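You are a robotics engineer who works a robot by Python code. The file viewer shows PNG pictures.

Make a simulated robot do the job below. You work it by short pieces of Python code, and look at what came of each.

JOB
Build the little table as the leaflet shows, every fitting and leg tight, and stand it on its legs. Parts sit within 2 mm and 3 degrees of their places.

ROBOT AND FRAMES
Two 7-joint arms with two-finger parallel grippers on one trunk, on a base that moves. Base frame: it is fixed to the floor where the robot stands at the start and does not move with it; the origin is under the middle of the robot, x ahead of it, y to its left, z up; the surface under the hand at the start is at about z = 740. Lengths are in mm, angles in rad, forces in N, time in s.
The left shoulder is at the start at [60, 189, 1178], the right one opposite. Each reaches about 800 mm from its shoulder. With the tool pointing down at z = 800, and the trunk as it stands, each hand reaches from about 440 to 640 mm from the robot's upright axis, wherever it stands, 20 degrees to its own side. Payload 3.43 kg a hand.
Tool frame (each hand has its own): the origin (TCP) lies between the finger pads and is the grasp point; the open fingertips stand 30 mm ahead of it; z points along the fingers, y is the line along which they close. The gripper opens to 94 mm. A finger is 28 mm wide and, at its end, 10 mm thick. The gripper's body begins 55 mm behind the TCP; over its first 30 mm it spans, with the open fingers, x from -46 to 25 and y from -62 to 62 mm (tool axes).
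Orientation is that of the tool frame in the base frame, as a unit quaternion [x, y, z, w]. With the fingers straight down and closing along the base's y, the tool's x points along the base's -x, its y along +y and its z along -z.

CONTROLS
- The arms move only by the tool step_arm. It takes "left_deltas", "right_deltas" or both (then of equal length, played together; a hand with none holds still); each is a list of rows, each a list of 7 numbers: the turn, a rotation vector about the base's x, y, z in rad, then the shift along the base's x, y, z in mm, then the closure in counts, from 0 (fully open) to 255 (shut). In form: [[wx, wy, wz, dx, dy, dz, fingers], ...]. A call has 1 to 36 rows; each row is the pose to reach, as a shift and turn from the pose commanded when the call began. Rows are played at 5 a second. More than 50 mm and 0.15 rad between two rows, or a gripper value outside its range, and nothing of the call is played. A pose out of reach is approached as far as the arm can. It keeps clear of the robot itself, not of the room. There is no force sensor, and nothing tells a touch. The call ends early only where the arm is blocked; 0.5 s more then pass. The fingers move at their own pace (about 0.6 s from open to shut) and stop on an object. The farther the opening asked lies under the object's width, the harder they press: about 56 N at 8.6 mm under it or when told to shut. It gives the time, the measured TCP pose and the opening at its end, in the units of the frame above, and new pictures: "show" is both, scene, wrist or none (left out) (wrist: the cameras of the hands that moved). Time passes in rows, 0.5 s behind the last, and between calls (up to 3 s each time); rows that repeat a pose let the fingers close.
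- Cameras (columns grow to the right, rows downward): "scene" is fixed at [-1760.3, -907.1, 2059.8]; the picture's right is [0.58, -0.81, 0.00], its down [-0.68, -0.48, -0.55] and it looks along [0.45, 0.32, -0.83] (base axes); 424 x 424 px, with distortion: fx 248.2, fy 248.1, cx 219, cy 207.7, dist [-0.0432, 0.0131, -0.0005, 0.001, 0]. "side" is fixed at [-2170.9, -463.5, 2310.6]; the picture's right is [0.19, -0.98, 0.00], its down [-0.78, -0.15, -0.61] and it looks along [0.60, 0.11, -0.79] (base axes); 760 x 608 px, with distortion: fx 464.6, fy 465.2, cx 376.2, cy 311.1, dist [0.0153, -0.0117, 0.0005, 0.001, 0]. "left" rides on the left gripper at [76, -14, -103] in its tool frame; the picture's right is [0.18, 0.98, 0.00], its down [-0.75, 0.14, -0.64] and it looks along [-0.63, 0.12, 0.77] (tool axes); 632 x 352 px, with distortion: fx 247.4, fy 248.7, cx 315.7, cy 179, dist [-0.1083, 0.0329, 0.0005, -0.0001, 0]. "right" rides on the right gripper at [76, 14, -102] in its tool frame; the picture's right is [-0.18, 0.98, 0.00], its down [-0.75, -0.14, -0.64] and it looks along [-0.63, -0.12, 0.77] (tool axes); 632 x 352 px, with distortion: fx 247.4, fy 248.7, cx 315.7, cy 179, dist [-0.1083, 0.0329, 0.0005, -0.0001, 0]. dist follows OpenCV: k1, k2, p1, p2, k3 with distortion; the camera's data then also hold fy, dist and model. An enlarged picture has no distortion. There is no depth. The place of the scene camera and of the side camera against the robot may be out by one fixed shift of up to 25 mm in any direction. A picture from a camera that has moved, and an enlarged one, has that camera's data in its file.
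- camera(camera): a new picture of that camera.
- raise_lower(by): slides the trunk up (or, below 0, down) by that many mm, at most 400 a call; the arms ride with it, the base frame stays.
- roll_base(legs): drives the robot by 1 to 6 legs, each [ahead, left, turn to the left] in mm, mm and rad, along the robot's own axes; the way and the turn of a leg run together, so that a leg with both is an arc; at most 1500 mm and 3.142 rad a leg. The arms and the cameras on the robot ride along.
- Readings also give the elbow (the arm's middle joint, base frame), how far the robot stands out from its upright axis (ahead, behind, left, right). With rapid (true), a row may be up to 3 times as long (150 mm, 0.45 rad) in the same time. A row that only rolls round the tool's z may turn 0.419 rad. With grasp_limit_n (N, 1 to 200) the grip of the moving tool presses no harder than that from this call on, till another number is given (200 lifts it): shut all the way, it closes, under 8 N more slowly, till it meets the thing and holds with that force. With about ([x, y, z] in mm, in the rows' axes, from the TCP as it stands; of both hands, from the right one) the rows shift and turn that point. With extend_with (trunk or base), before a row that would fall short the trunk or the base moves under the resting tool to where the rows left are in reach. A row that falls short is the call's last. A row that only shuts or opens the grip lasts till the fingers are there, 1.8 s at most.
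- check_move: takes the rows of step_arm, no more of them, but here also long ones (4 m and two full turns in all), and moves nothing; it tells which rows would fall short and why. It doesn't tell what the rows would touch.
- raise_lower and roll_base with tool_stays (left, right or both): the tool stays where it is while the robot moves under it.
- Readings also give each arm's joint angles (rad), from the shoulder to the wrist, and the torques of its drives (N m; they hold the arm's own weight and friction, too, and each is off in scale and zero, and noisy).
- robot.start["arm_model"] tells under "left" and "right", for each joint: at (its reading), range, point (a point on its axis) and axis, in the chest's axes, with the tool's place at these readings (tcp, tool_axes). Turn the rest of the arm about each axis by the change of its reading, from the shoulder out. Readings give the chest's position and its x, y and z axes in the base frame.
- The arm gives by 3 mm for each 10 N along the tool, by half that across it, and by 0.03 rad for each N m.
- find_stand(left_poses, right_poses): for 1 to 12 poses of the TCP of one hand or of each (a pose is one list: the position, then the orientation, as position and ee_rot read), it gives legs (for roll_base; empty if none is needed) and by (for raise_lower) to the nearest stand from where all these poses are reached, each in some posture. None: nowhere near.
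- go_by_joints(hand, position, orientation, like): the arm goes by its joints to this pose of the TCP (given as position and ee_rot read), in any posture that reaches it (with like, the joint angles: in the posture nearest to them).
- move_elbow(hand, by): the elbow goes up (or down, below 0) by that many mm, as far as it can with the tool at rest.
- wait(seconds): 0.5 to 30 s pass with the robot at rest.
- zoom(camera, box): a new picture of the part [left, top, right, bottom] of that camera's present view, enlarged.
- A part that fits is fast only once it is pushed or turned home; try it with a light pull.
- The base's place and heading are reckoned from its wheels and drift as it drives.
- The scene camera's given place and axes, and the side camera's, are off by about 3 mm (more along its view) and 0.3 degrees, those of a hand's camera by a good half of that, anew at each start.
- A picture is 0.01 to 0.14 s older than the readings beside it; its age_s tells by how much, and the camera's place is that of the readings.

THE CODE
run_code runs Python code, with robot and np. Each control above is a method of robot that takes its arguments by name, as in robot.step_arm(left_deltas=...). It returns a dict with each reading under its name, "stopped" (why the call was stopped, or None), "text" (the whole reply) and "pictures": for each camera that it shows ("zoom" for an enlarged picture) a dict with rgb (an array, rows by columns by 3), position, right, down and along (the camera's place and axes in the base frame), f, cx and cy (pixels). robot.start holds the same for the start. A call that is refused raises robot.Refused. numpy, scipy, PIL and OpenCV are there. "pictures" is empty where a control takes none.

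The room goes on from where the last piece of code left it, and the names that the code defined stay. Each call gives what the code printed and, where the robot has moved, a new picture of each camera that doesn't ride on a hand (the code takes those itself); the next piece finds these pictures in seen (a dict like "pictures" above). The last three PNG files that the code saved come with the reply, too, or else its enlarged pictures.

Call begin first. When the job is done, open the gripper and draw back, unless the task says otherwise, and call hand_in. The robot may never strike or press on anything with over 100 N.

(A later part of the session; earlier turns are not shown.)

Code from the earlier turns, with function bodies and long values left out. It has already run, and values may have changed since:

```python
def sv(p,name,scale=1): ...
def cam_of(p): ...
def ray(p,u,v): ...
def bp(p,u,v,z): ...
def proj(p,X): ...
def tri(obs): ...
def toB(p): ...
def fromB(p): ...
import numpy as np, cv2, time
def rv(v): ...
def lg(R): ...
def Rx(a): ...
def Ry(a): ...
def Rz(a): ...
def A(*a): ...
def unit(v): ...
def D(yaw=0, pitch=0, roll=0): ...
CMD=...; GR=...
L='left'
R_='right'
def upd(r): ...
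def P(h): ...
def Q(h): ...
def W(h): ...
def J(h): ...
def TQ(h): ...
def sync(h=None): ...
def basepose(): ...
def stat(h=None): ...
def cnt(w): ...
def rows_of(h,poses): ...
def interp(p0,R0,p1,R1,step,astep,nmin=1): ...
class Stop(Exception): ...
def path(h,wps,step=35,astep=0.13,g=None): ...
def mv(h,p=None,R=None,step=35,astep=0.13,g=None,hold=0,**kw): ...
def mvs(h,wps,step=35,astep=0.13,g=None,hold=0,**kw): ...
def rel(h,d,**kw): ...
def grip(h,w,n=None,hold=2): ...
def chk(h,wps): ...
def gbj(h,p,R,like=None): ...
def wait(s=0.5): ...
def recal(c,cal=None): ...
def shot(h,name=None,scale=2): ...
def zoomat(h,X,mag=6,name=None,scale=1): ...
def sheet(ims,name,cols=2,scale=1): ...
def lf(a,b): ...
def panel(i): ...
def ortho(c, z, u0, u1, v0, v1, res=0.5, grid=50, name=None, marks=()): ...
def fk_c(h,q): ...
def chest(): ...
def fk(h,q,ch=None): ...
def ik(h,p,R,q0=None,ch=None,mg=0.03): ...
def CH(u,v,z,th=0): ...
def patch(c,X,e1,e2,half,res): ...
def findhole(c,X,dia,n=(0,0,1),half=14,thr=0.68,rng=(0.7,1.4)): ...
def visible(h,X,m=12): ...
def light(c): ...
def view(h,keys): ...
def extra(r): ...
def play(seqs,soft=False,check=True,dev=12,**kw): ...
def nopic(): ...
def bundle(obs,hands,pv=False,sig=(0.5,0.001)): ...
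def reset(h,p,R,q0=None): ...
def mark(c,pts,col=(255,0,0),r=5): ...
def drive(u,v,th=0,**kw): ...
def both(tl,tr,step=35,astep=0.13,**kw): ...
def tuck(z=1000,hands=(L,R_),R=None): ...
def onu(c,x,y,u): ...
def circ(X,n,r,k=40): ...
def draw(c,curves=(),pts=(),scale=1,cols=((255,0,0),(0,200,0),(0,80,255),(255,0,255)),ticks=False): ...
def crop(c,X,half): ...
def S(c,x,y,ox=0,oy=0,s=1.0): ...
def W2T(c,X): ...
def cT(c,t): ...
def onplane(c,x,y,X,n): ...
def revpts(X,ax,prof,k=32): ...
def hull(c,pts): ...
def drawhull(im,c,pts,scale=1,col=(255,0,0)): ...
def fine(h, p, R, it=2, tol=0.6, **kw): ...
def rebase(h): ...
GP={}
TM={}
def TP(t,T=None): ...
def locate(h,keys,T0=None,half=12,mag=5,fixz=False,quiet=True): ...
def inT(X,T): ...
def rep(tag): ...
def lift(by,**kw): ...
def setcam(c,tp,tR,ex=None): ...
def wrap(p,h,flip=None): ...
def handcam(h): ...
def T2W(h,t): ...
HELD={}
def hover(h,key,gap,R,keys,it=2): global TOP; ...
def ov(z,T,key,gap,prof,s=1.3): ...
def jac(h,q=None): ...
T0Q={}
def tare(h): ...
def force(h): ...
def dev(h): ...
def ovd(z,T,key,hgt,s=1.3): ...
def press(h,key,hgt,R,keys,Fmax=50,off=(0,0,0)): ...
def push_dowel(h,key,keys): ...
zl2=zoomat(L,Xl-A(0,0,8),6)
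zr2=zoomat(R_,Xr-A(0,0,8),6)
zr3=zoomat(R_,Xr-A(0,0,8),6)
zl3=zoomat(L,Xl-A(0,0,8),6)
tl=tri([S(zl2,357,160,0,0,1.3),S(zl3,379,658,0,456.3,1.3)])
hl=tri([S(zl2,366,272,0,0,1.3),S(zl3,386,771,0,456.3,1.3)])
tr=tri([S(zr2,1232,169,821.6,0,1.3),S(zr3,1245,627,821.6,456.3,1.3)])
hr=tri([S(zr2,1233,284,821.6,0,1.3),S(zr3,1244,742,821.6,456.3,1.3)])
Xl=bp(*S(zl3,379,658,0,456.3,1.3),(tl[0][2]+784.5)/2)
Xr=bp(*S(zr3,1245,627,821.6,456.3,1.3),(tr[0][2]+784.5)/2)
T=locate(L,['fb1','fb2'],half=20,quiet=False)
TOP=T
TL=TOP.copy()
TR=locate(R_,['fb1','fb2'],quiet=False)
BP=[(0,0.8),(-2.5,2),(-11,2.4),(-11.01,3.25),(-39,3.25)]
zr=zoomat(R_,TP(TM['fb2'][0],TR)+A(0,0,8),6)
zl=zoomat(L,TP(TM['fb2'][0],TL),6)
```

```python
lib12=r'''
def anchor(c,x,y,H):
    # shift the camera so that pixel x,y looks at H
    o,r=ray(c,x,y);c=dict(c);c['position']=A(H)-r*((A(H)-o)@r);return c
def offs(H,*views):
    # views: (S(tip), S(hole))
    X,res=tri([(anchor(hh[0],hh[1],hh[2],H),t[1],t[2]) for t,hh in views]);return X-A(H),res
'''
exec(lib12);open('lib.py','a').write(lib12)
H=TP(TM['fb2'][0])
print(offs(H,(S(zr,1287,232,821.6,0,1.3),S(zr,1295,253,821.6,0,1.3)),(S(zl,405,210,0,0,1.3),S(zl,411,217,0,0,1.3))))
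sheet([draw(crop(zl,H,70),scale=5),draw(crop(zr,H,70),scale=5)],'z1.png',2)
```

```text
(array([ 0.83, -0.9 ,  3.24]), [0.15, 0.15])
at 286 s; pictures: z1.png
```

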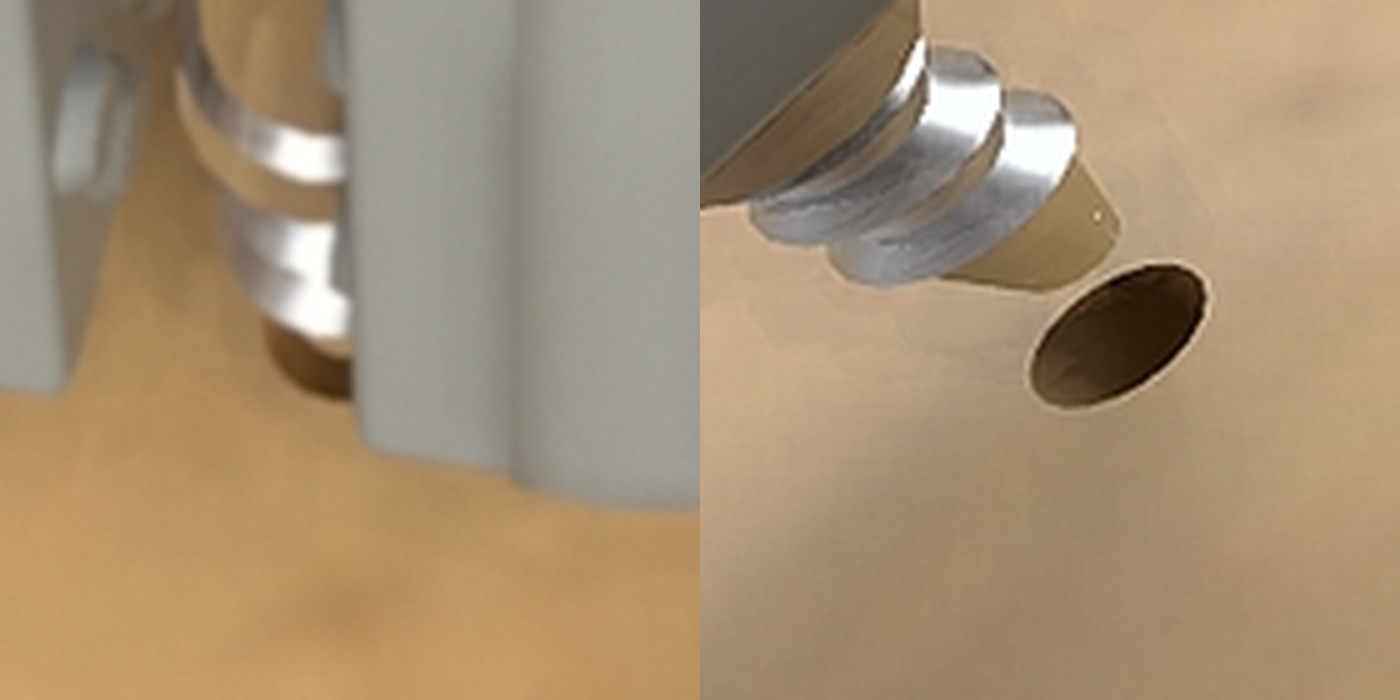

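```python
rel(L,(-0.8,0.9,0),hold=1);tare(L)
for i in range(5):
    rel(L,(0,0,-2),step=2,hold=1);F=force(L);print(i,dev(L),F,'tip z',T2W(L,HELD[L])[2]-TOP[2])
    if -F[2]>6: break
z1=zoomat(R_,H+A(0,0,8),6)
lib13=r'''
def spin(h,ang,tip=None,adv=0,da=22,**kw):
    # turn by ang degrees about the tool's z through the tool point tip (positive = clockwise seen from the hand), advancing adv mm
    p0,R0=CMD[h];tip=A(0,0,0) if tip is None else A(tip);X=p0+R0@tip;n=max(1,int(np.ceil(abs(ang)/da)))
    if np.hypot(tip[0],tip[1])>0.05 or adv: n=max(n,int(np.ceil(abs(ang)/8.4)))
    s=[]
    for i in range(1,n+1):
        R=R0@Rz(ang*i/n);s.append((X+R0[:,2]*adv*i/n-R@tip,R,GR[h]))
    return play({h:s+[s[-1]]},**kw)
def twist(h): return float(np.degrees(lg(Q(h).T@CMD[h][1]))[2])
'''
exec(lib13);open('lib.py','a').write(lib13)
for i in range(6):
    spin(L,50,HELD[L],0.35);print(i,'q7',J(L)[6],'tq7',TQ(L)[6]-T0Q[L][6],'twist',round(twist(L),2),dev(L),force(L))
    if abs(TQ(L)[6]-T0Q[L][6])>0.4: break
z2=zoomat(R_,H+A(0,0,8),6);sheet([z1,z2],'z1.png',2)
```

```text
0 [2.74 1.14 0.12] [-0.28 -0.95  0.31] tip z 0.0
1 [ 1.71  0.65 -0.18] [ 0.87  0.96 -0.97] tip z -2.0
2 [ 0.5  -0.25  1.22] [ 0.96  1.73 -4.15] tip z -4.0
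3 [0.81 0.01 2.52] [ 2.65  0.67 -9.53] tip z -6.0
0 q7 1.337 tq7 -0.09000000000000001 twist -0.04 [ 0.58 -0.54  2.67] [-0.46  0.21 -3.62]
1 q7 0.485 tq7 -0.16 twist 0.26 [ 1.21 -0.03  0.62] [ 1.05  0.14 -6.48]
2 q7 -0.4 tq7 -0.27 twist 0.38 [ 1.6  -1.11  2.57] [ 1.25  1.85 -9.99]
3 q7 -1.3 tq7 -0.08 twist 0.3 [ 1.14 -0.27  2.02] [ 1.48  2.34 -8.13]
4 q7 -2.154 tq7 -0.16 twist 0.25 [ 1.05 -0.01  1.97] [ 0.58  1.46 -9.12]
5 q7 -3.016 tq7 -0.11 twist 0.18 [ 1.91 -0.88  0.92] [ 1.78  0.6  -8.3 ]
at 298 s; pictures: scene, side, z1.png
```

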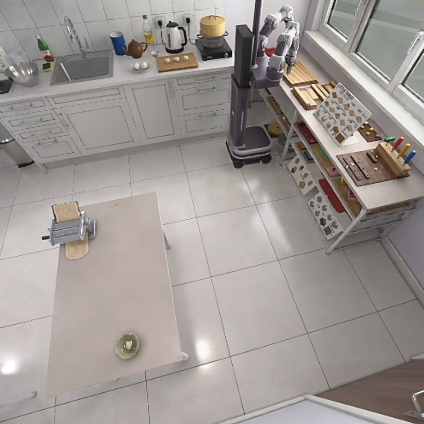

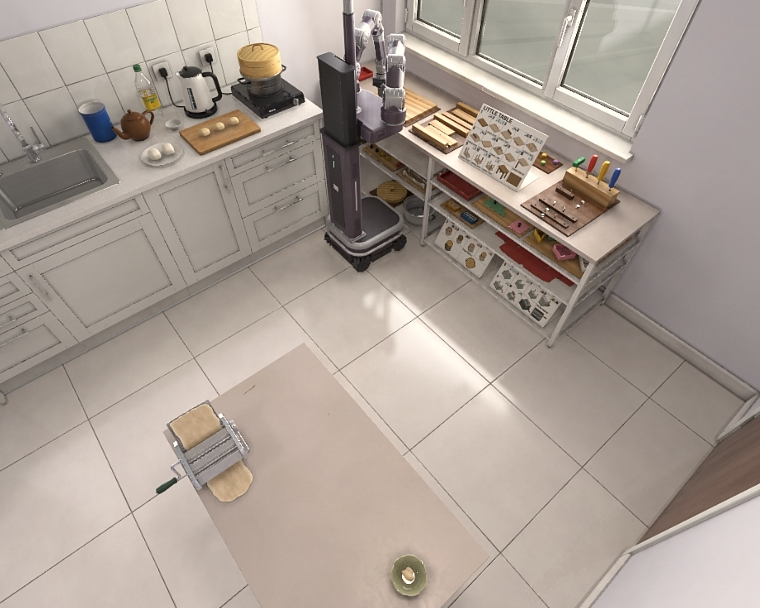

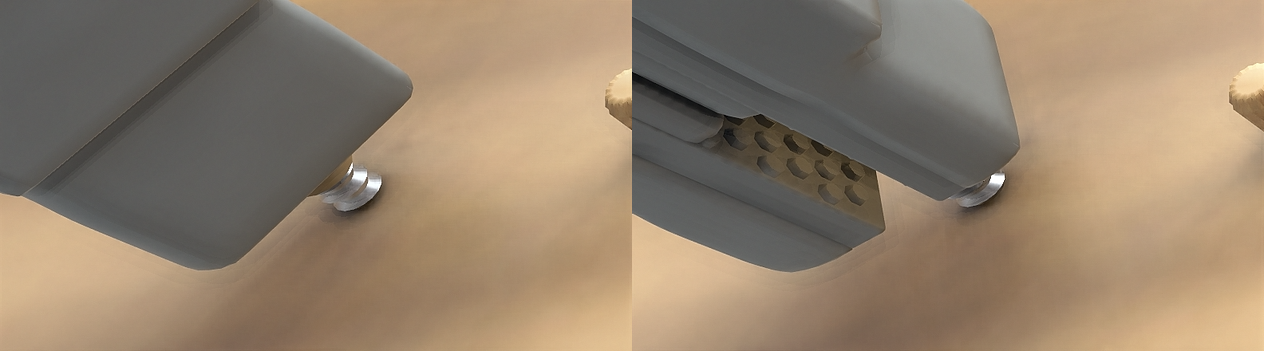

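```python
rel(L,(0,0,4),step=2,hold=1);F=force(L);print('pull',dev(L),F)
rel(L,(0,0,-1.5),hold=1);print(dev(L),force(L))
if F[2]>1.5:
    grip(L,22,hold=3);z1=zoomat(L,H+A(0,0,15),6)
    spin(L,-300);z2=zoomat(L,H+A(0,0,15),6);z3=zoomat(R_,H+A(0,0,12),6);stat(L)
    sheet([z1,z2,z3],'z1.png',2)
```

```text
pull [ 0.1  -1.38 -2.48] [-4.16 -1.23  8.5 ]
[ 0.18 -1.32 -1.18] [-4.12 -1.7   6.51]
Traceback (most recent call last):
  File "code49", line 6, in <module>
    spin(L,-300);z2=zoomat(L,H+A(0,0,15),6);z3=zoomat(R_,H+A(0,0,12),6);stat(L)
    ~~~~^^^^^^^^
Stop: CHECK: left hand would fall short: row 9, 10, 11, 12, 13, 14, 15 (row 9: joint 7 at its end (1 is at the shoulder); short by 1.0 mm and 2.862 rad; another posture of the arm reaches the last pose; with extend_with the robot looks for a place from which the rows are in reach)
at 301 s; pictures: scene, side, 876_zoom.png
```

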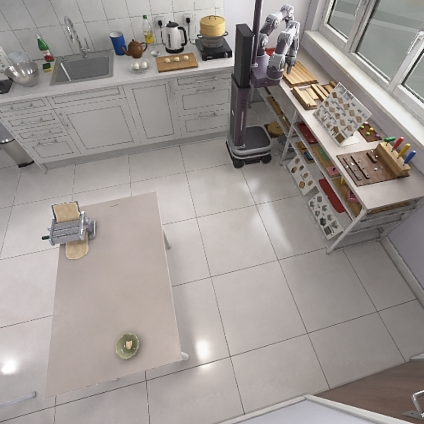

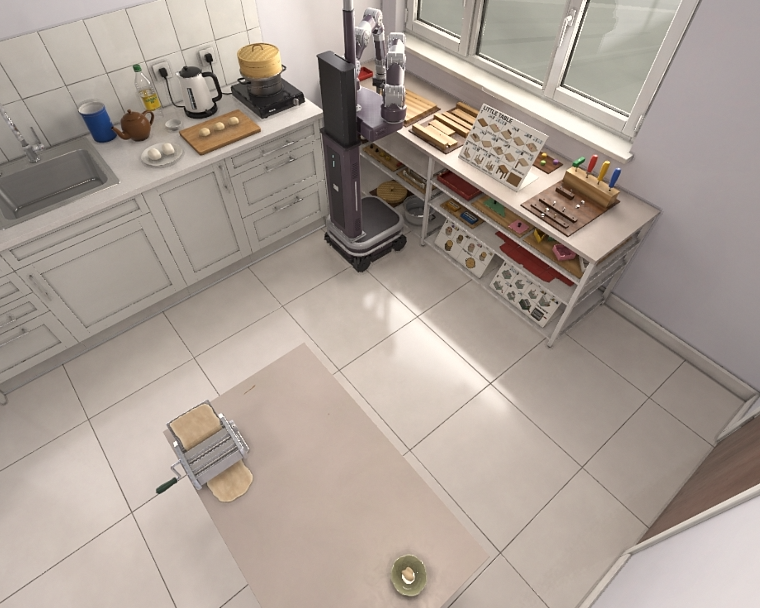

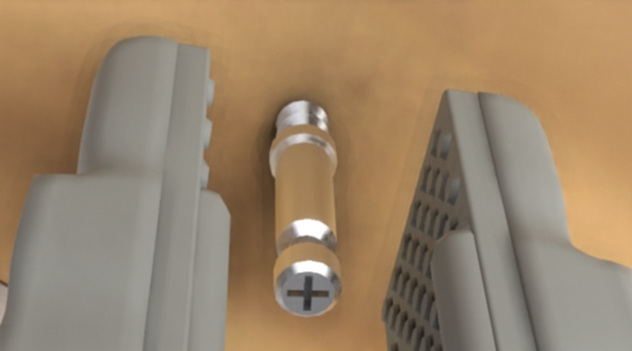

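```python
lib14=r'''
_play1=play
def play(seqs,**kw):
    n=max(len(s) for s in seqs.values())
    seqs={h:list(s)+[s[-1]]*(n-len(s)) for h,s in seqs.items()}
    i=0;r=None
    while i<n:
        j=i
        while j<n and j-i<36 and all(np.linalg.norm(lg(s[j][1]@CMD[h][1].T))<2.5 for h,s in seqs.items()): j+=1
        j=max(j,i+1)
        r=_play1({h:s[i:j] for h,s in seqs.items()},**kw);i=j
        if r['stopped']: break
    return r
'''
exec(lib14);open('lib.py','a').write(lib14)
spin(L,-300);print(J(L))
grip(L,0,hold=4);tare(L)
for i in range(6):
    spin(L,49,HELD[L],0.35);print(i,'q7',J(L)[6],'tq7',round(TQ(L)[6]-T0Q[L][6],2),'twist',round(twist(L),2),dev(L),force(L))
    if abs(TQ(L)[6]-T0Q[L][6])>0.4: break
grip(L,22,hold=3);z1=zoomat(L,H+A(0,0,15),6)
spin(L,-49*(i+1));z2=zoomat(L,H+A(0,0,15),6);z3=zoomat(R_,H+A(0,0,12),6);stat(L)
sheet([z1,z2,z3],'z1.png',2)
```

```text
[ 0.4   0.79  0.34  1.75 -0.01  0.26  2.23]
0 q7 1.365 tq7 -0.25 twist 0.29 [ 0.68 -1.64  1.37] [ 2.3   0.8  -0.65]
1 q7 0.497 tq7 -0.06 twist 0.33 [0.49 0.13 0.72] [ 2.89 -0.51 -2.25]
2 q7 -0.37 tq7 -0.01 twist 0.06 [ 1.18 -1.63  2.67] [-1.61  0.9   2.  ]
3 q7 -1.211 tq7 -0.06 twist 0.27 [ 0.77 -0.85  1.32] [ 1.03  0.15 -0.08]
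4 q7 -2.054 tq7 -0.14 twist 0.18 [-0.75 -0.46  1.67] [ 1.41 -1.8  -1.43]
5 q7 -2.913 tq7 -0.08 twist 0.27 [-0.39 -0.56  2.02] [ 1.15 -1.88 -2.02]
left p [488.29 457.98 813.9 ] err [ 0.69 -2.27 -0.48] rerr [-0.12  0.1   0.41] w 22.4 q [0.4  0.74 0.45 1.67 0.   0.28 2.22]
at 321 s; pictures: scene, side, z1.png
```

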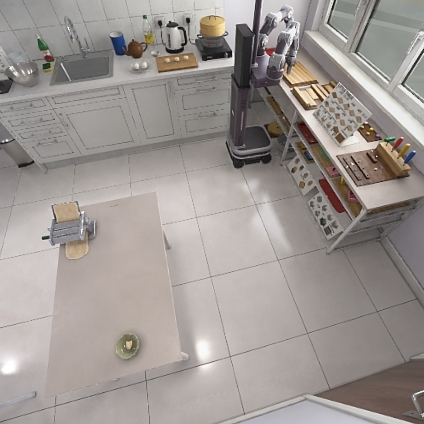

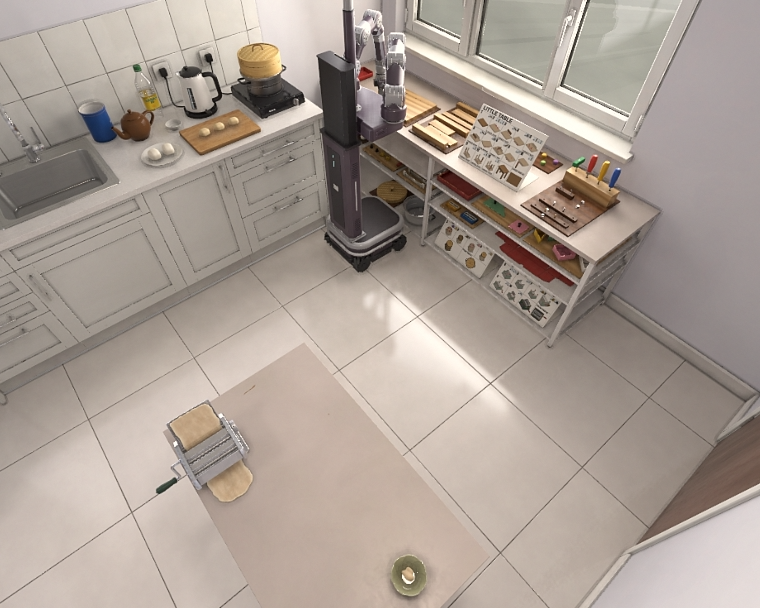

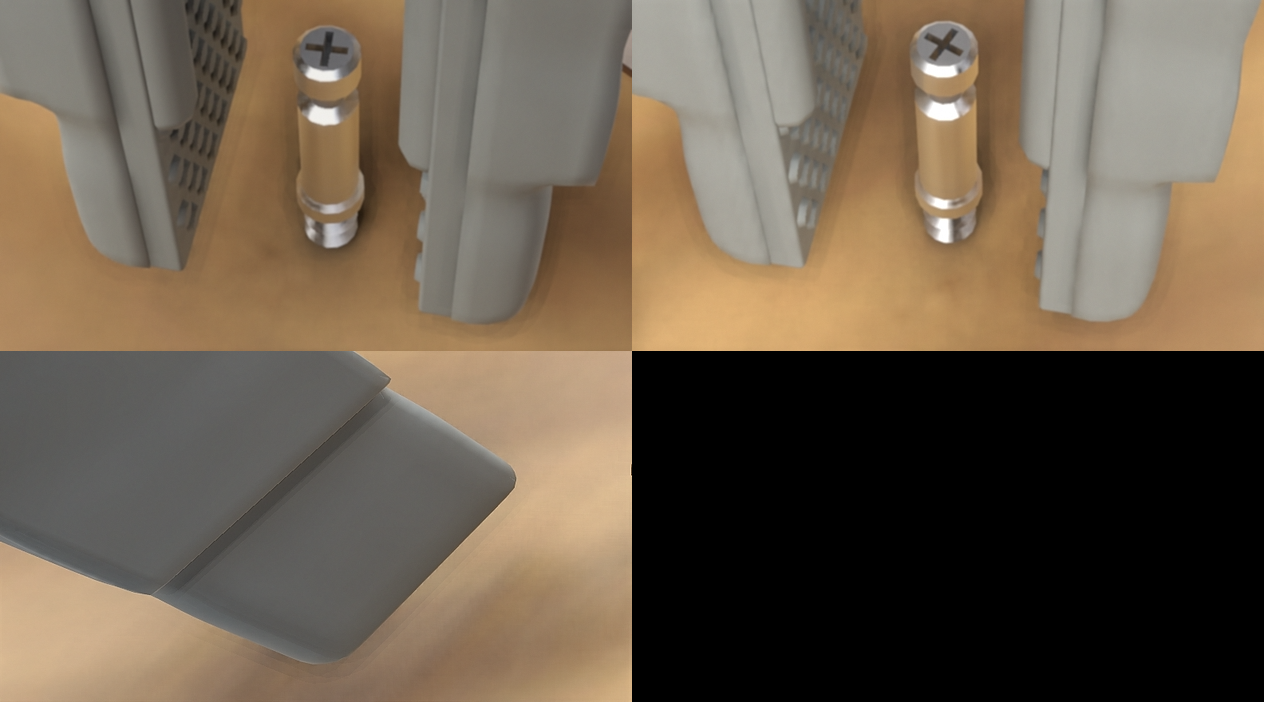

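```python
def hgt(c,x,y,H):
    o,r=ray(c,x,y);t=((H-o)[:2]@r[:2])/(r[:2]@r[:2]);X=o+r*t;return X-H
print(hgt(*S(z1,327,48),H),hgt(*S(z2,944,44,632),H))
grip(L,0,hold=5);print(W(L));tare(L)
for i in range(3):
    spin(L,15,HELD[L],0.1);print(round(TQ(L)[6]-T0Q[L][6],2),round(twist(L),2))
grip(L,22,hold=3);spin(L,-45);z4=zoomat(L,H+A(0,0,15),6)
rel(L,(0,0,50),hold=2);z5=zoomat(R_,H+A(0,0,18),6)
sheet([z4,z5],'z1.png',2,1.3)
```

```text
[-1.09  0.97 37.42] [ 0.03  0.09 38.48]
4.5
-0.07 0.08
-0.08 0.23
0.04 0.14
at 328 s; pictures: scene, side, z1.png
```

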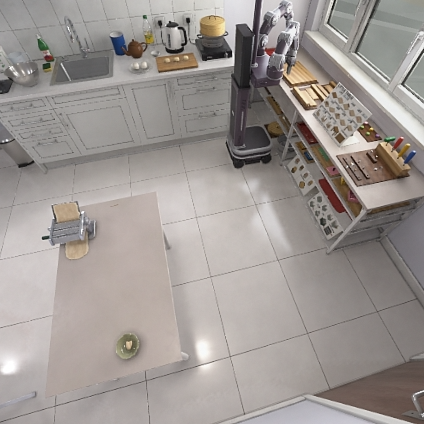

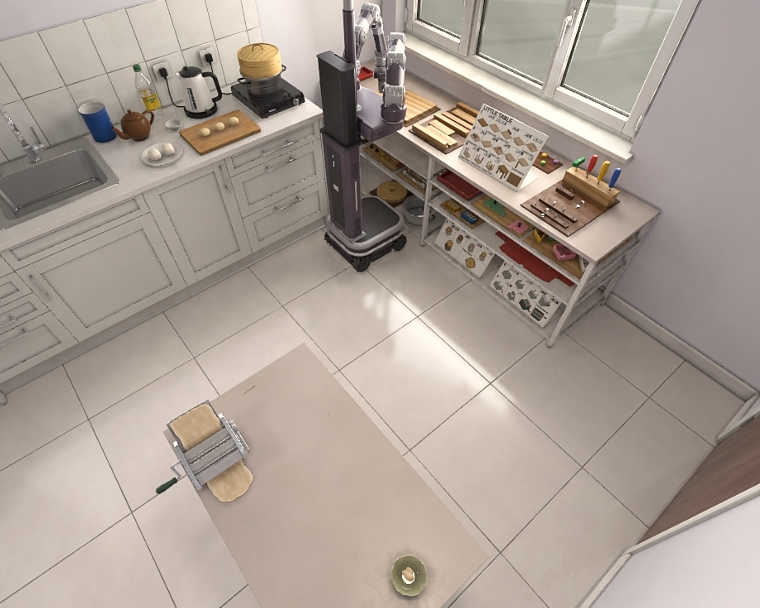

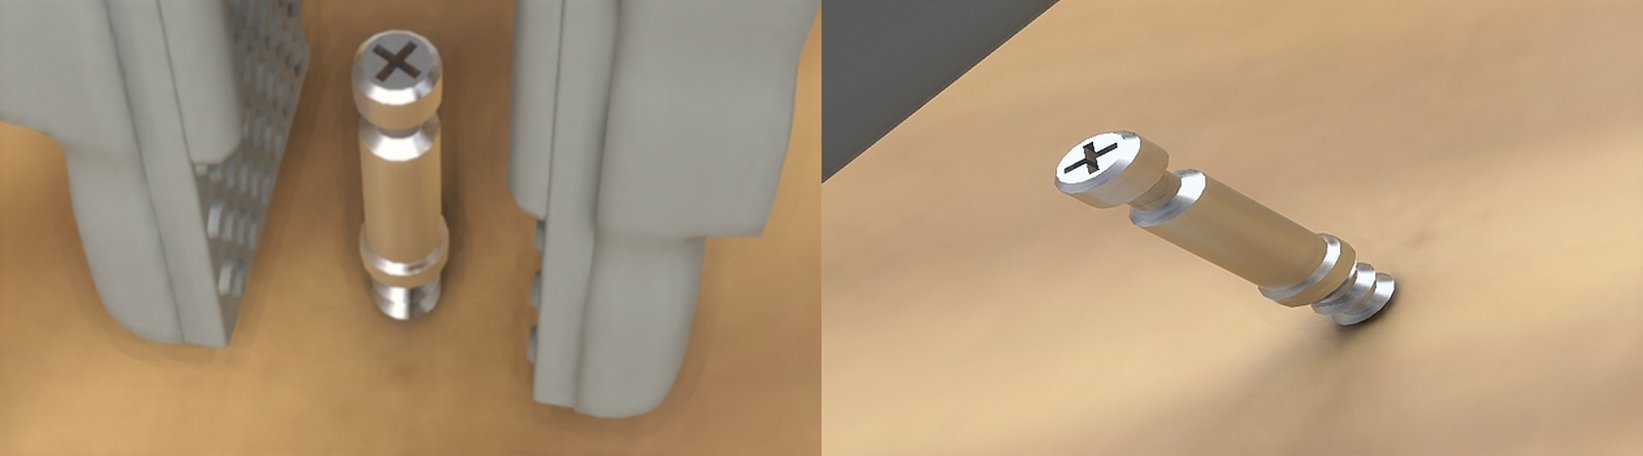

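```python
mv(L,CMD[L][0]+A(0,0,20),D(0),astep=.14);mv(L,A(460,470,865),D(0),hold=1)
TOP=locate(R_,['fb1','rb1','rd1']) if False else TOP
mv(R_,TP(TM['fb1'][0])+A(0,0,90),D(0));mv(R_,TP(TM['fb1'][0])+A(0,0,25)-D(150)@HELD[R_],D(150),astep=.14,hold=2)
def one(h,key,half=10):
    X=TP(TM[key][0]);z=zoomat(h,X,6);f=findhole(z,X,TM[key][1],half=half);return None if f is None else f[0]
Hr=one(R_,'fb1');Hl=one(L,'fb1');print(Hr,Hl,TP(TM['fb1'][0]))
mv(R_,Hr+A(0,0,3)-D(150)@HELD[R_],D(150),step=10,hold=2)
zr=zoomat(R_,Hr,6);zl=zoomat(L,Hl+A(0,0,2),6)
cr=crop(zr,Hr,70);cl=crop(zl,Hl+A(0,0,2),70)
sheet([draw(cr,[circ(Hr,(0,0,1),2.1)],[T2W(R_,HELD[R_])],scale=4),draw(cl,[circ(Hl,(0,0,1),2.1)],[Hl+A(0,0,3)],scale=4)],'z1.png',2);stat(R_)
```

```text
[499.25 289.3  770.58] [497.2  290.66 770.58] [499.98 290.36 770.58]
right p [499.59 288.76 826.6 ] err [-0.58 -0.01  1.52] rerr [0.   0.   0.25] w 4.4 q [-0.78  1.02  0.32  1.09  0.    0.71 -1.84]
at 342 s; pictures: scene, side, z1.png
```

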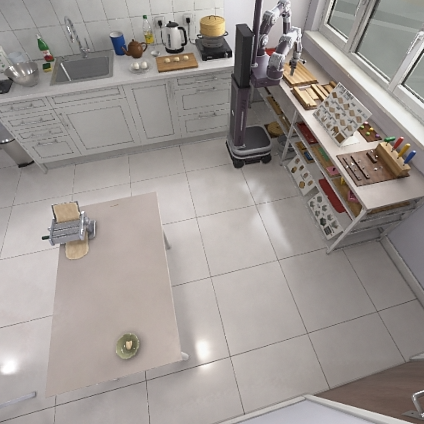

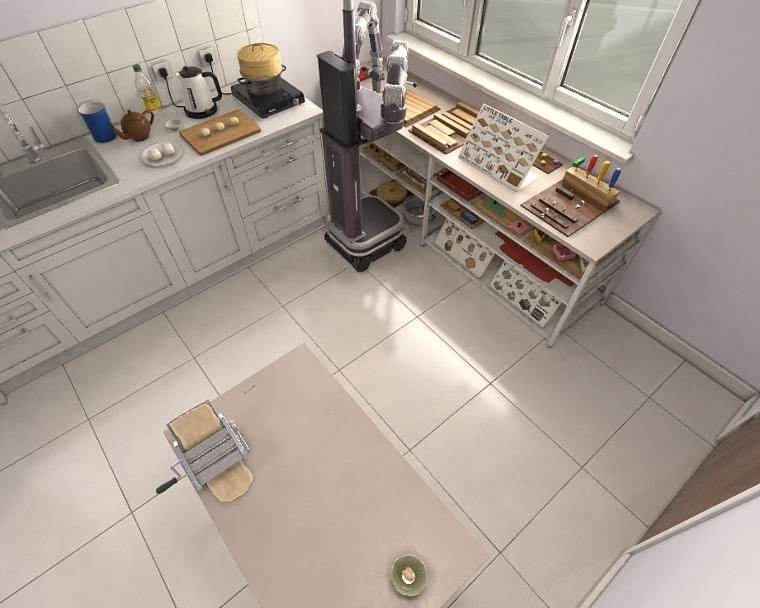

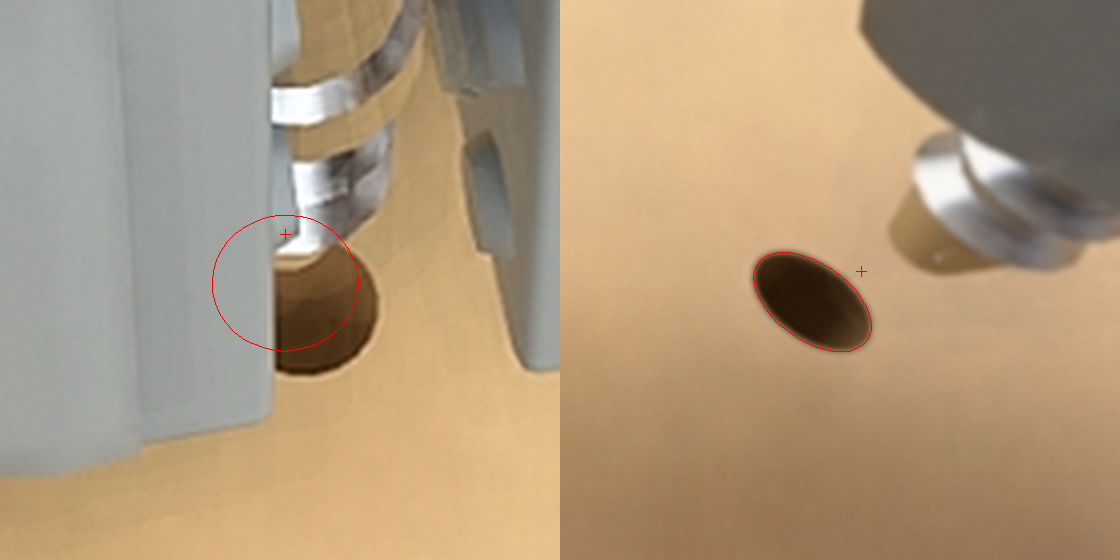

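```python
d,res=offs(Hr,(S(cr,298,229,0,0,4),S(cr,304,307,0,0,4)),(S(cl,922,246,560,0,4),S(cl,812,302,560,0,4)));print(d,res)
def start_bolt(h,d,ang=150,Fp=9):
    mv(h,CMD[h][0]-d+A(0,0,1.5),step=3,hold=1);tare(h);z0=CMD[h][0][2]-1.5
    for i in range(7):
        rel(h,(0,0,-2),step=2,hold=1);F=force(h);print(i,dev(h),F,'tip z',CMD[h][0][2]-z0)
        if -F[2]>Fp or dev(h)[2]>4.5: break
    for i in range(3):
        spin(h,ang/3,HELD[h],0.3);print('tq7',round(TQ(h)[6]-T0Q[h][6],2),dev(h),force(h))
    rel(h,(0,0,max(dev(h)[2],1)+2.5),step=2,hold=1);F=force(h);print('pull',dev(h),F)
    rel(h,(0,0,-2),hold=1);return F
F=start_bolt(R_,d)
z1=zoomat(L,Hl+A(0,0,8),6)
if F[2]>2:
    grip(R_,22,hold=3);rel(R_,(0,0,50),step=15,hold=1)
z2=zoomat(L,Hl+A(0,0,18),6);sheet([z1,z2],'z1.png',2)
```

```text
[ 0.1  -0.47  5.73] [0.12, 0.12]
0 [-2.02 -0.36  0.76] [-0.33  1.14 -1.53] tip z -0.5
1 [-1.86  0.84  0.76] [-3.49 -1.24 -0.4 ] tip z -2.5
2 [-1.71  0.97  2.26] [ 1.45  4.34 -6.31] tip z -4.5
3 [-1.19  0.36  4.26] [ 1.97  4.82 -8.81] tip z -6.5
4 [-1.19  0.36  6.06] [  3.93   5.55 -14.02] tip z -8.5
tq7 0.11 [0.87 0.56 5.46] [  0.61  -0.07 -11.47]
tq7 0.01 [-0.31  2.26  5.76] [  1.46   0.45 -11.77]
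tq7 0.07 [ 0.2  -0.55  6.06] [  2.99   3.22 -11.18]
pull [-1.15 -0.52 -3.5 ] [-4.08 -2.28 11.64]
at 354 s; pictures: scene, side, z1.png
```

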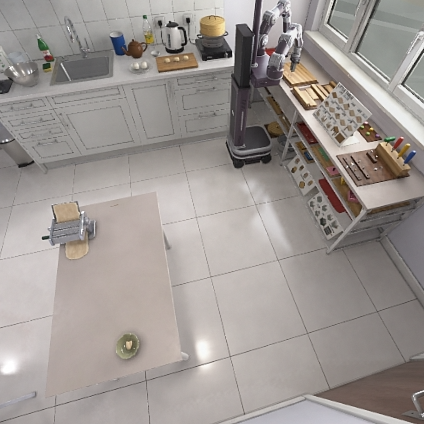

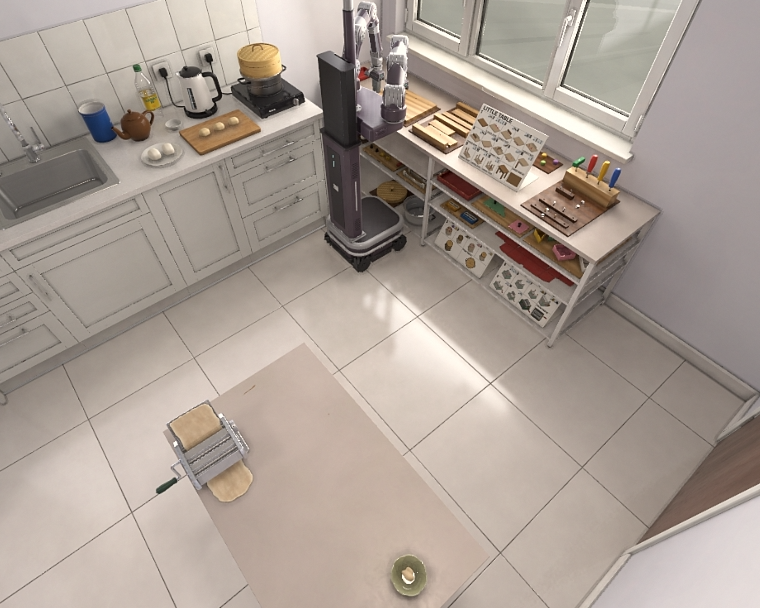

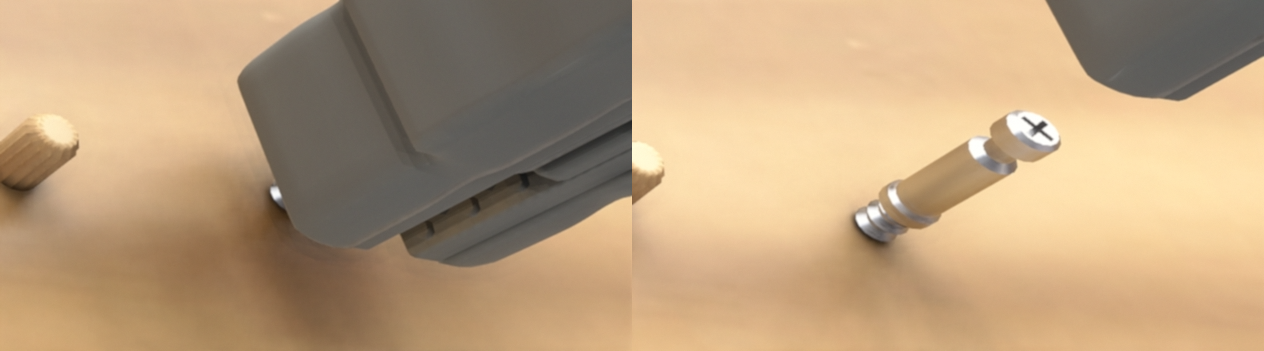

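```python
mv(R_,CMD[R_][0]+A(0,-30,50),D(0),astep=.14);tuck(950);lift(130);tuck(1080)
drive(0,-760,0);drive(0,-800,-np.pi/2);drive(100,-800,-np.pi/2);stat()
grip(L,60)
print(chk(L,[(A(500,-900,1080),D(-45)),(A(700,-862,1050),D(0)),(A(773,-862,990),D(0)),(A(773,-862,892),D(0))]))
```

```text
left p [  287.17 -1113.33  1080.4 ] err [0. 0. 0.] rerr [0. 0. 0.] w 22.7 q [-0.    0.09  0.48  2.23  0.01  0.34 -0.  ]
right p [  -94.1  -1113.51  1079.2 ] err [0. 0. 0.] rerr [0. 0. 0.] w 22.7 q [ 0.01 -0.    0.62  2.15 -0.    0.37 -0.01]
base [  97.96 -801.07   -1.57] chest z 1257.3 t 375.9
every row is in reach
at 377 s; pictures: scene, side
```

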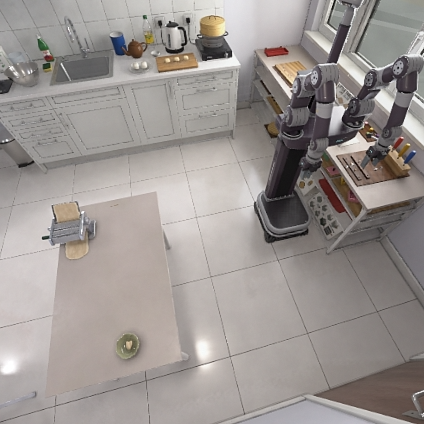

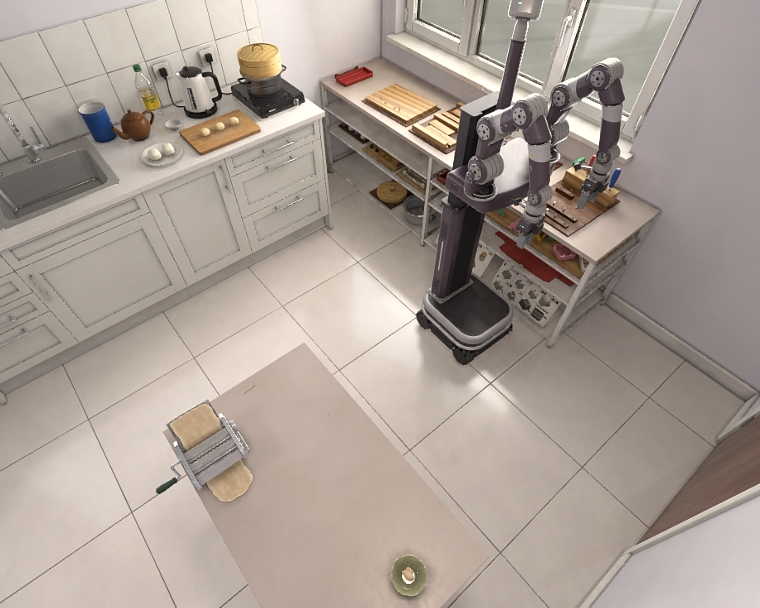

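```python
DR=A(773,-860,944.5)
mvs(L,[(A(500,-900,1080),D(-45)),(A(700,-862,1050),D(0)),(A(735,-862,1000),D(0))],hold=2)
za=zoomat(L,DR-A(0,0,50),3)
mv(L,A(773,-825,1000),D(-90),hold=2);zb=zoomat(L,DR-A(0,0,50),3);stat(L)
sheet([draw(z,[circ(DR,(0,0,1),10),circ(A(773,-860,818.5),(0,0,1),5)],scale=2) for z in (za,zb)],'z1.png',1)
```

```text
left p [ 772.37 -824.39 1000.4 ] err [-0.63  0.61  0.4 ] rerr [ 0.25  0.26 -0.2 ] w 60.6 q [ 1.64  0.89  0.27  1.27 -0.01  0.71 -1.64]
at 385 s; pictures: scene, side, z1.png
```

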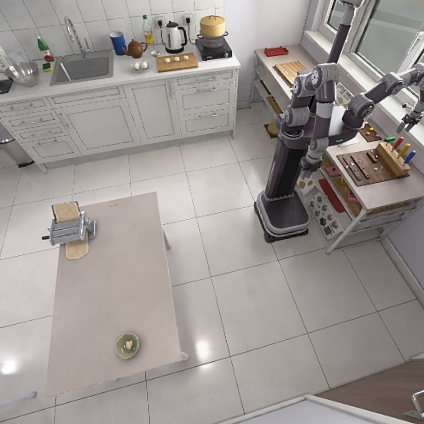

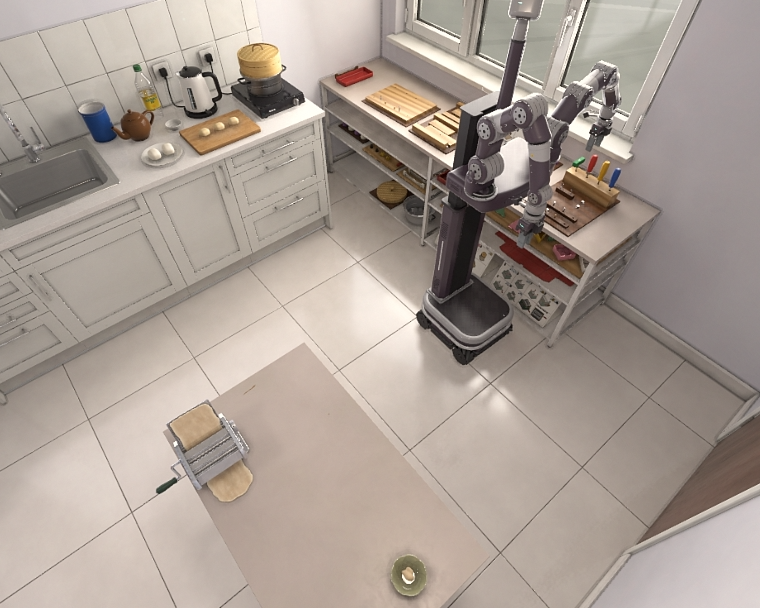

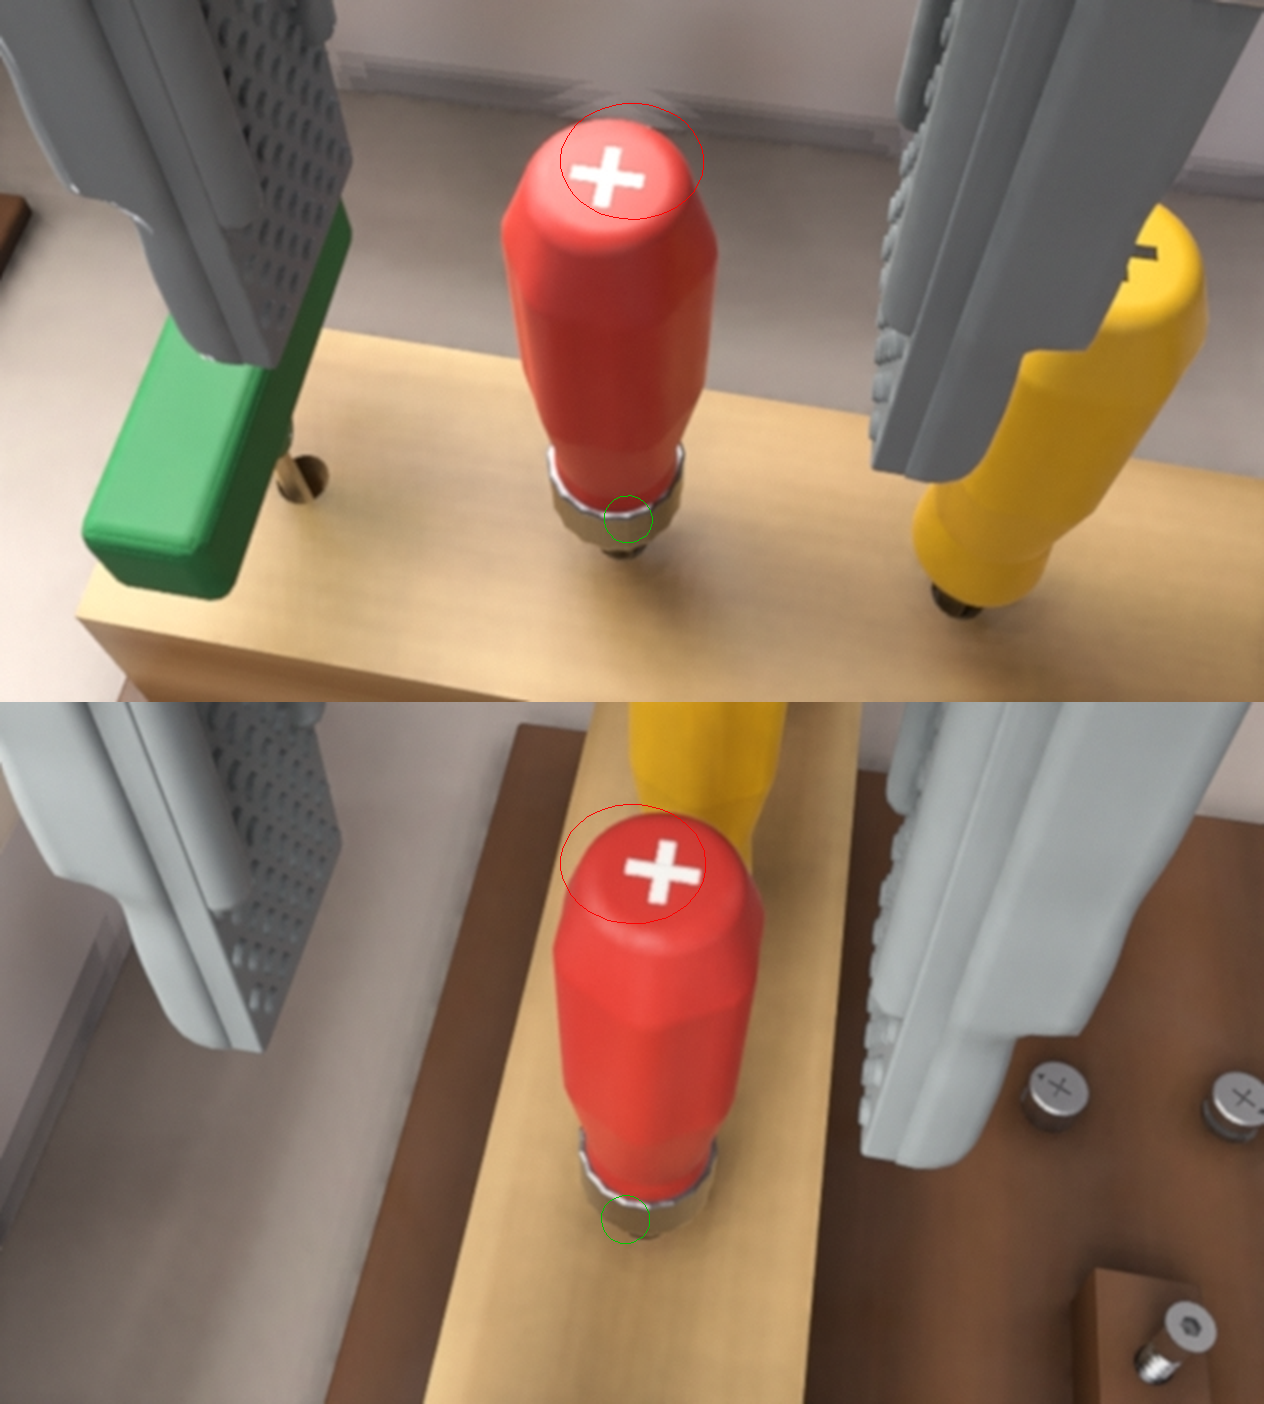

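```python
t=tri([S(za,607,177,0,0,2),S(zb,663,872,0,702,2)]);cl_=tri([S(za,616,460,0,0,2),S(zb,648.5,1148,0,702,2)]);print(t,cl_)
ax=unit(cl_[0]-t[0]);print(ax,np.degrees(np.arccos(-ax[2])))
def align(R,ax):
    z=R[:,2];w=np.cross(z,ax);return rv(w/max(np.linalg.norm(w),1e-12)*np.arcsin(np.linalg.norm(w)))@R
Rg=align(D(-90),ax);DRtop=t[0];DRax=ax
mv(L,DRtop-ax*45,Rg,g=cnt(50),hold=1)
mv(L,DRtop+ax*10,Rg,step=15,hold=1);c=zoomat(L,DRtop+ax*20,2);print(dev(L))
sv(dict(rgb=draw(c,[circ(DRtop,ax,10),circ(cl_[0],ax,14)],scale=1.5)),'z1.png')
```

```text
(array([ 768.33, -857.51,  946.49]), [0.27, 0.27]) (array([ 768.55, -858.62,  856.74]), [0.38, 0.38])
[ 0.   -0.01 -1.  ] 0.7196163845063717
[ 1.21  0.27 -0.49]
at 387 s; pictures: scene, side, z1.png
```

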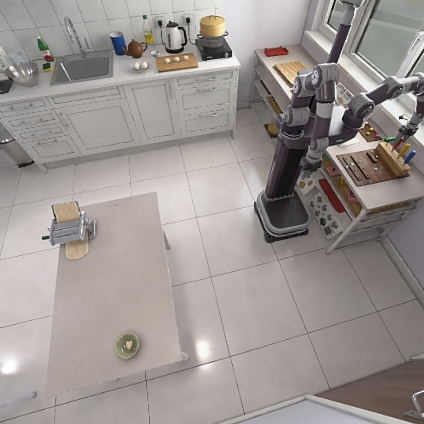

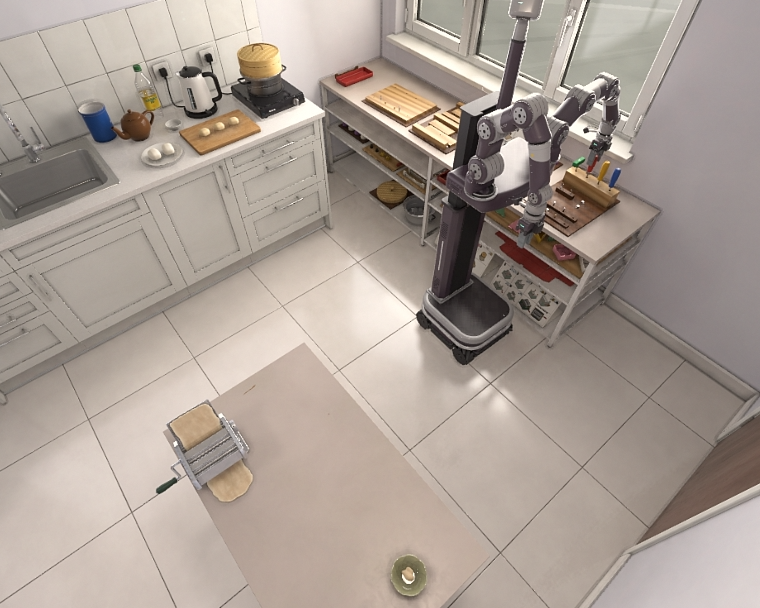

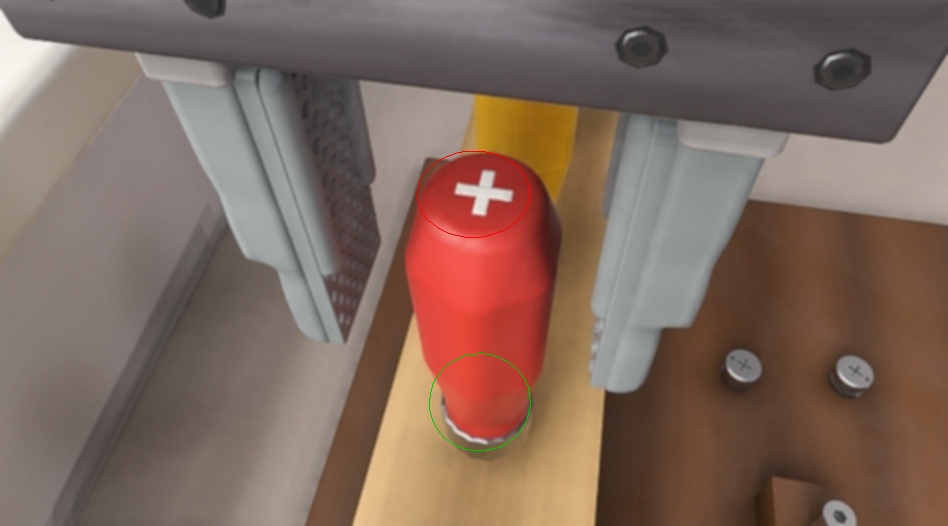

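```python
X=onplane(*S(c,484,193,0,0,1.5),DRtop,(0,0,1));print(X-DRtop)
DRtop=DRtop+A(X[0]-DRtop[0],0,0);tare(L)
mv(L,DRtop+ax*40,Rg,step=10,hold=1);print(dev(L),force(L))
for s in (46,51):
    mv(L,DRtop+ax*s,Rg,step=3,hold=1);print(dev(L),force(L))
print(grip(L,0,hold=5),dev(L),force(L));DRgrasp=(CMD[L][0].copy(),CMD[L][1].copy(),basepose())
mv(L,CMD[L][0]-ax*20,step=6,hold=1);print(dev(L),force(L))
mv(L,CMD[L][0]-ax*80,step=15,hold=2);print(dev(L),force(L))
c=zoomat(L,T2W(L,(0,0,100)),2.5);z=zoomat(L,T2W(L,(0,0,138)),6)
sheet([draw(c,pts=[T2W(L,(0,0,142))],scale=1.3),draw(z,pts=[T2W(L,(0,0,142))],scale=1.3)],'z1.png',2)
```

```text
[-1.88 -0.11  0.  ]
[0.73 0.38 0.51] [-1.61  0.16  0.34]
[ 0.21 -0.64 -0.69] [-1.17  0.63  0.37]
[-0.72  0.49  0.41] [ 0.25  0.19 -0.35]
26.9 [0.02 0.86 0.71] [ 1.11  0.21 -1.59]
[ 0.6   1.07 -0.89] [ 2.83  0.21 -1.15]
[-0.3  -1.25  0.81] [ 6.15  0.3  -2.48]
at 394 s; pictures: scene, side, z1.png
```

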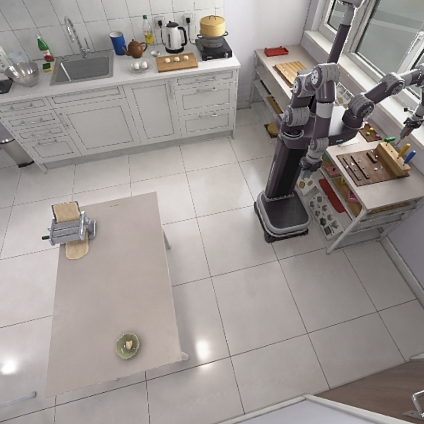

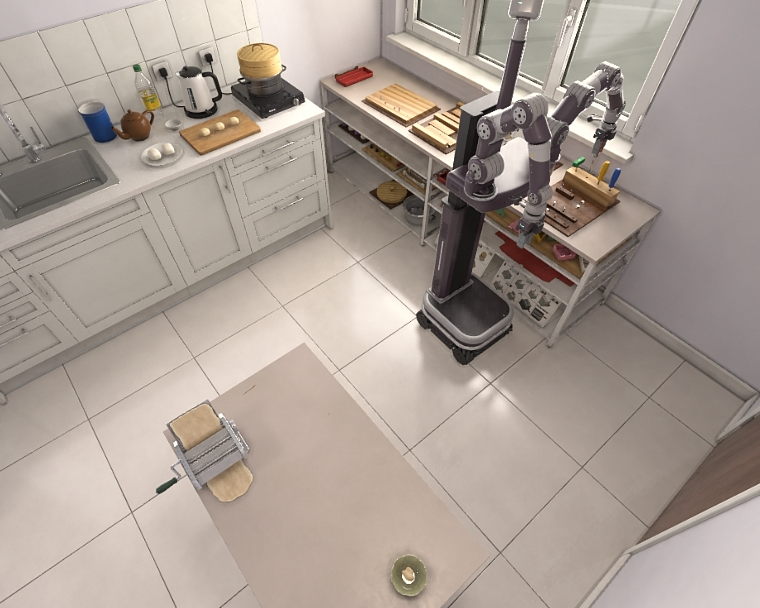

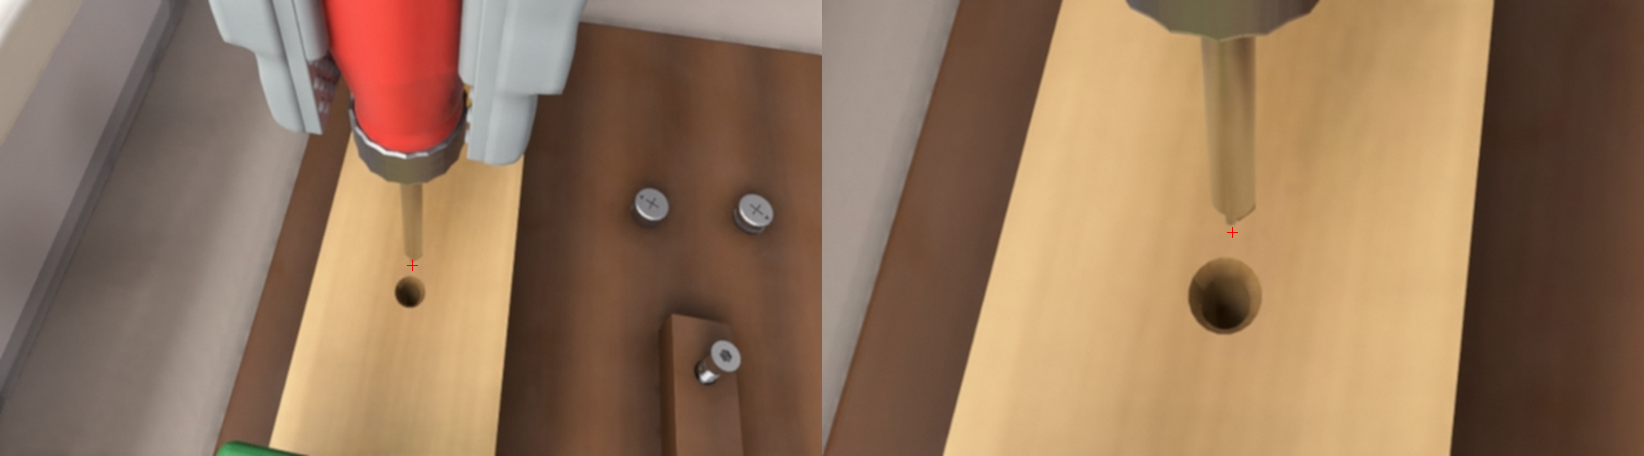

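```python
mvs(L,[(A(760,-857,1040),D(-90)),(A(600,-860,1080),D(-90))]);tuck(1080)
drive(0,-800,-np.pi/2);drive(0,-800,0);drive(90,125,0);stat()
TIPD=A(0,0,141)
# observer: right hand
mv(R_,A(455,200,880),D(),hold=1)
Xo=A(500,340,860);zs=[]
for yaw in (0,90,-90):
    mv(L,Xo-D(yaw)@TIPD,D(yaw),hold=2);zs.append(crop(zoomat(R_,Xo+A(0,0,3),6),Xo+A(0,0,3),(150,110)))
zo=crop(zoomat(L,Xo,6),Xo,(150,110))
sheet([draw(z,pts=[Xo],scale=2.5) for z in zs+[zo]],'z1.png',2)
```

```text
left p [ 402.94  288.85 1079.5 ] err [0. 0. 0.] rerr [0. 0. 0.] w 26.7 q [-0.01  0.06  0.55  2.2   0.    0.33  0.  ]
right p [ 396.9   -87.47 1080.2 ] err [0. 0. 0.] rerr [0. 0. 0.] w 22.7 q [ 0.01 -0.    0.63  2.16 -0.    0.36  0.  ]
base [ 93.73 106.22  -0.01] chest z 1259.7 t 413.3
at 428 s; pictures: scene, side, z1.png
```

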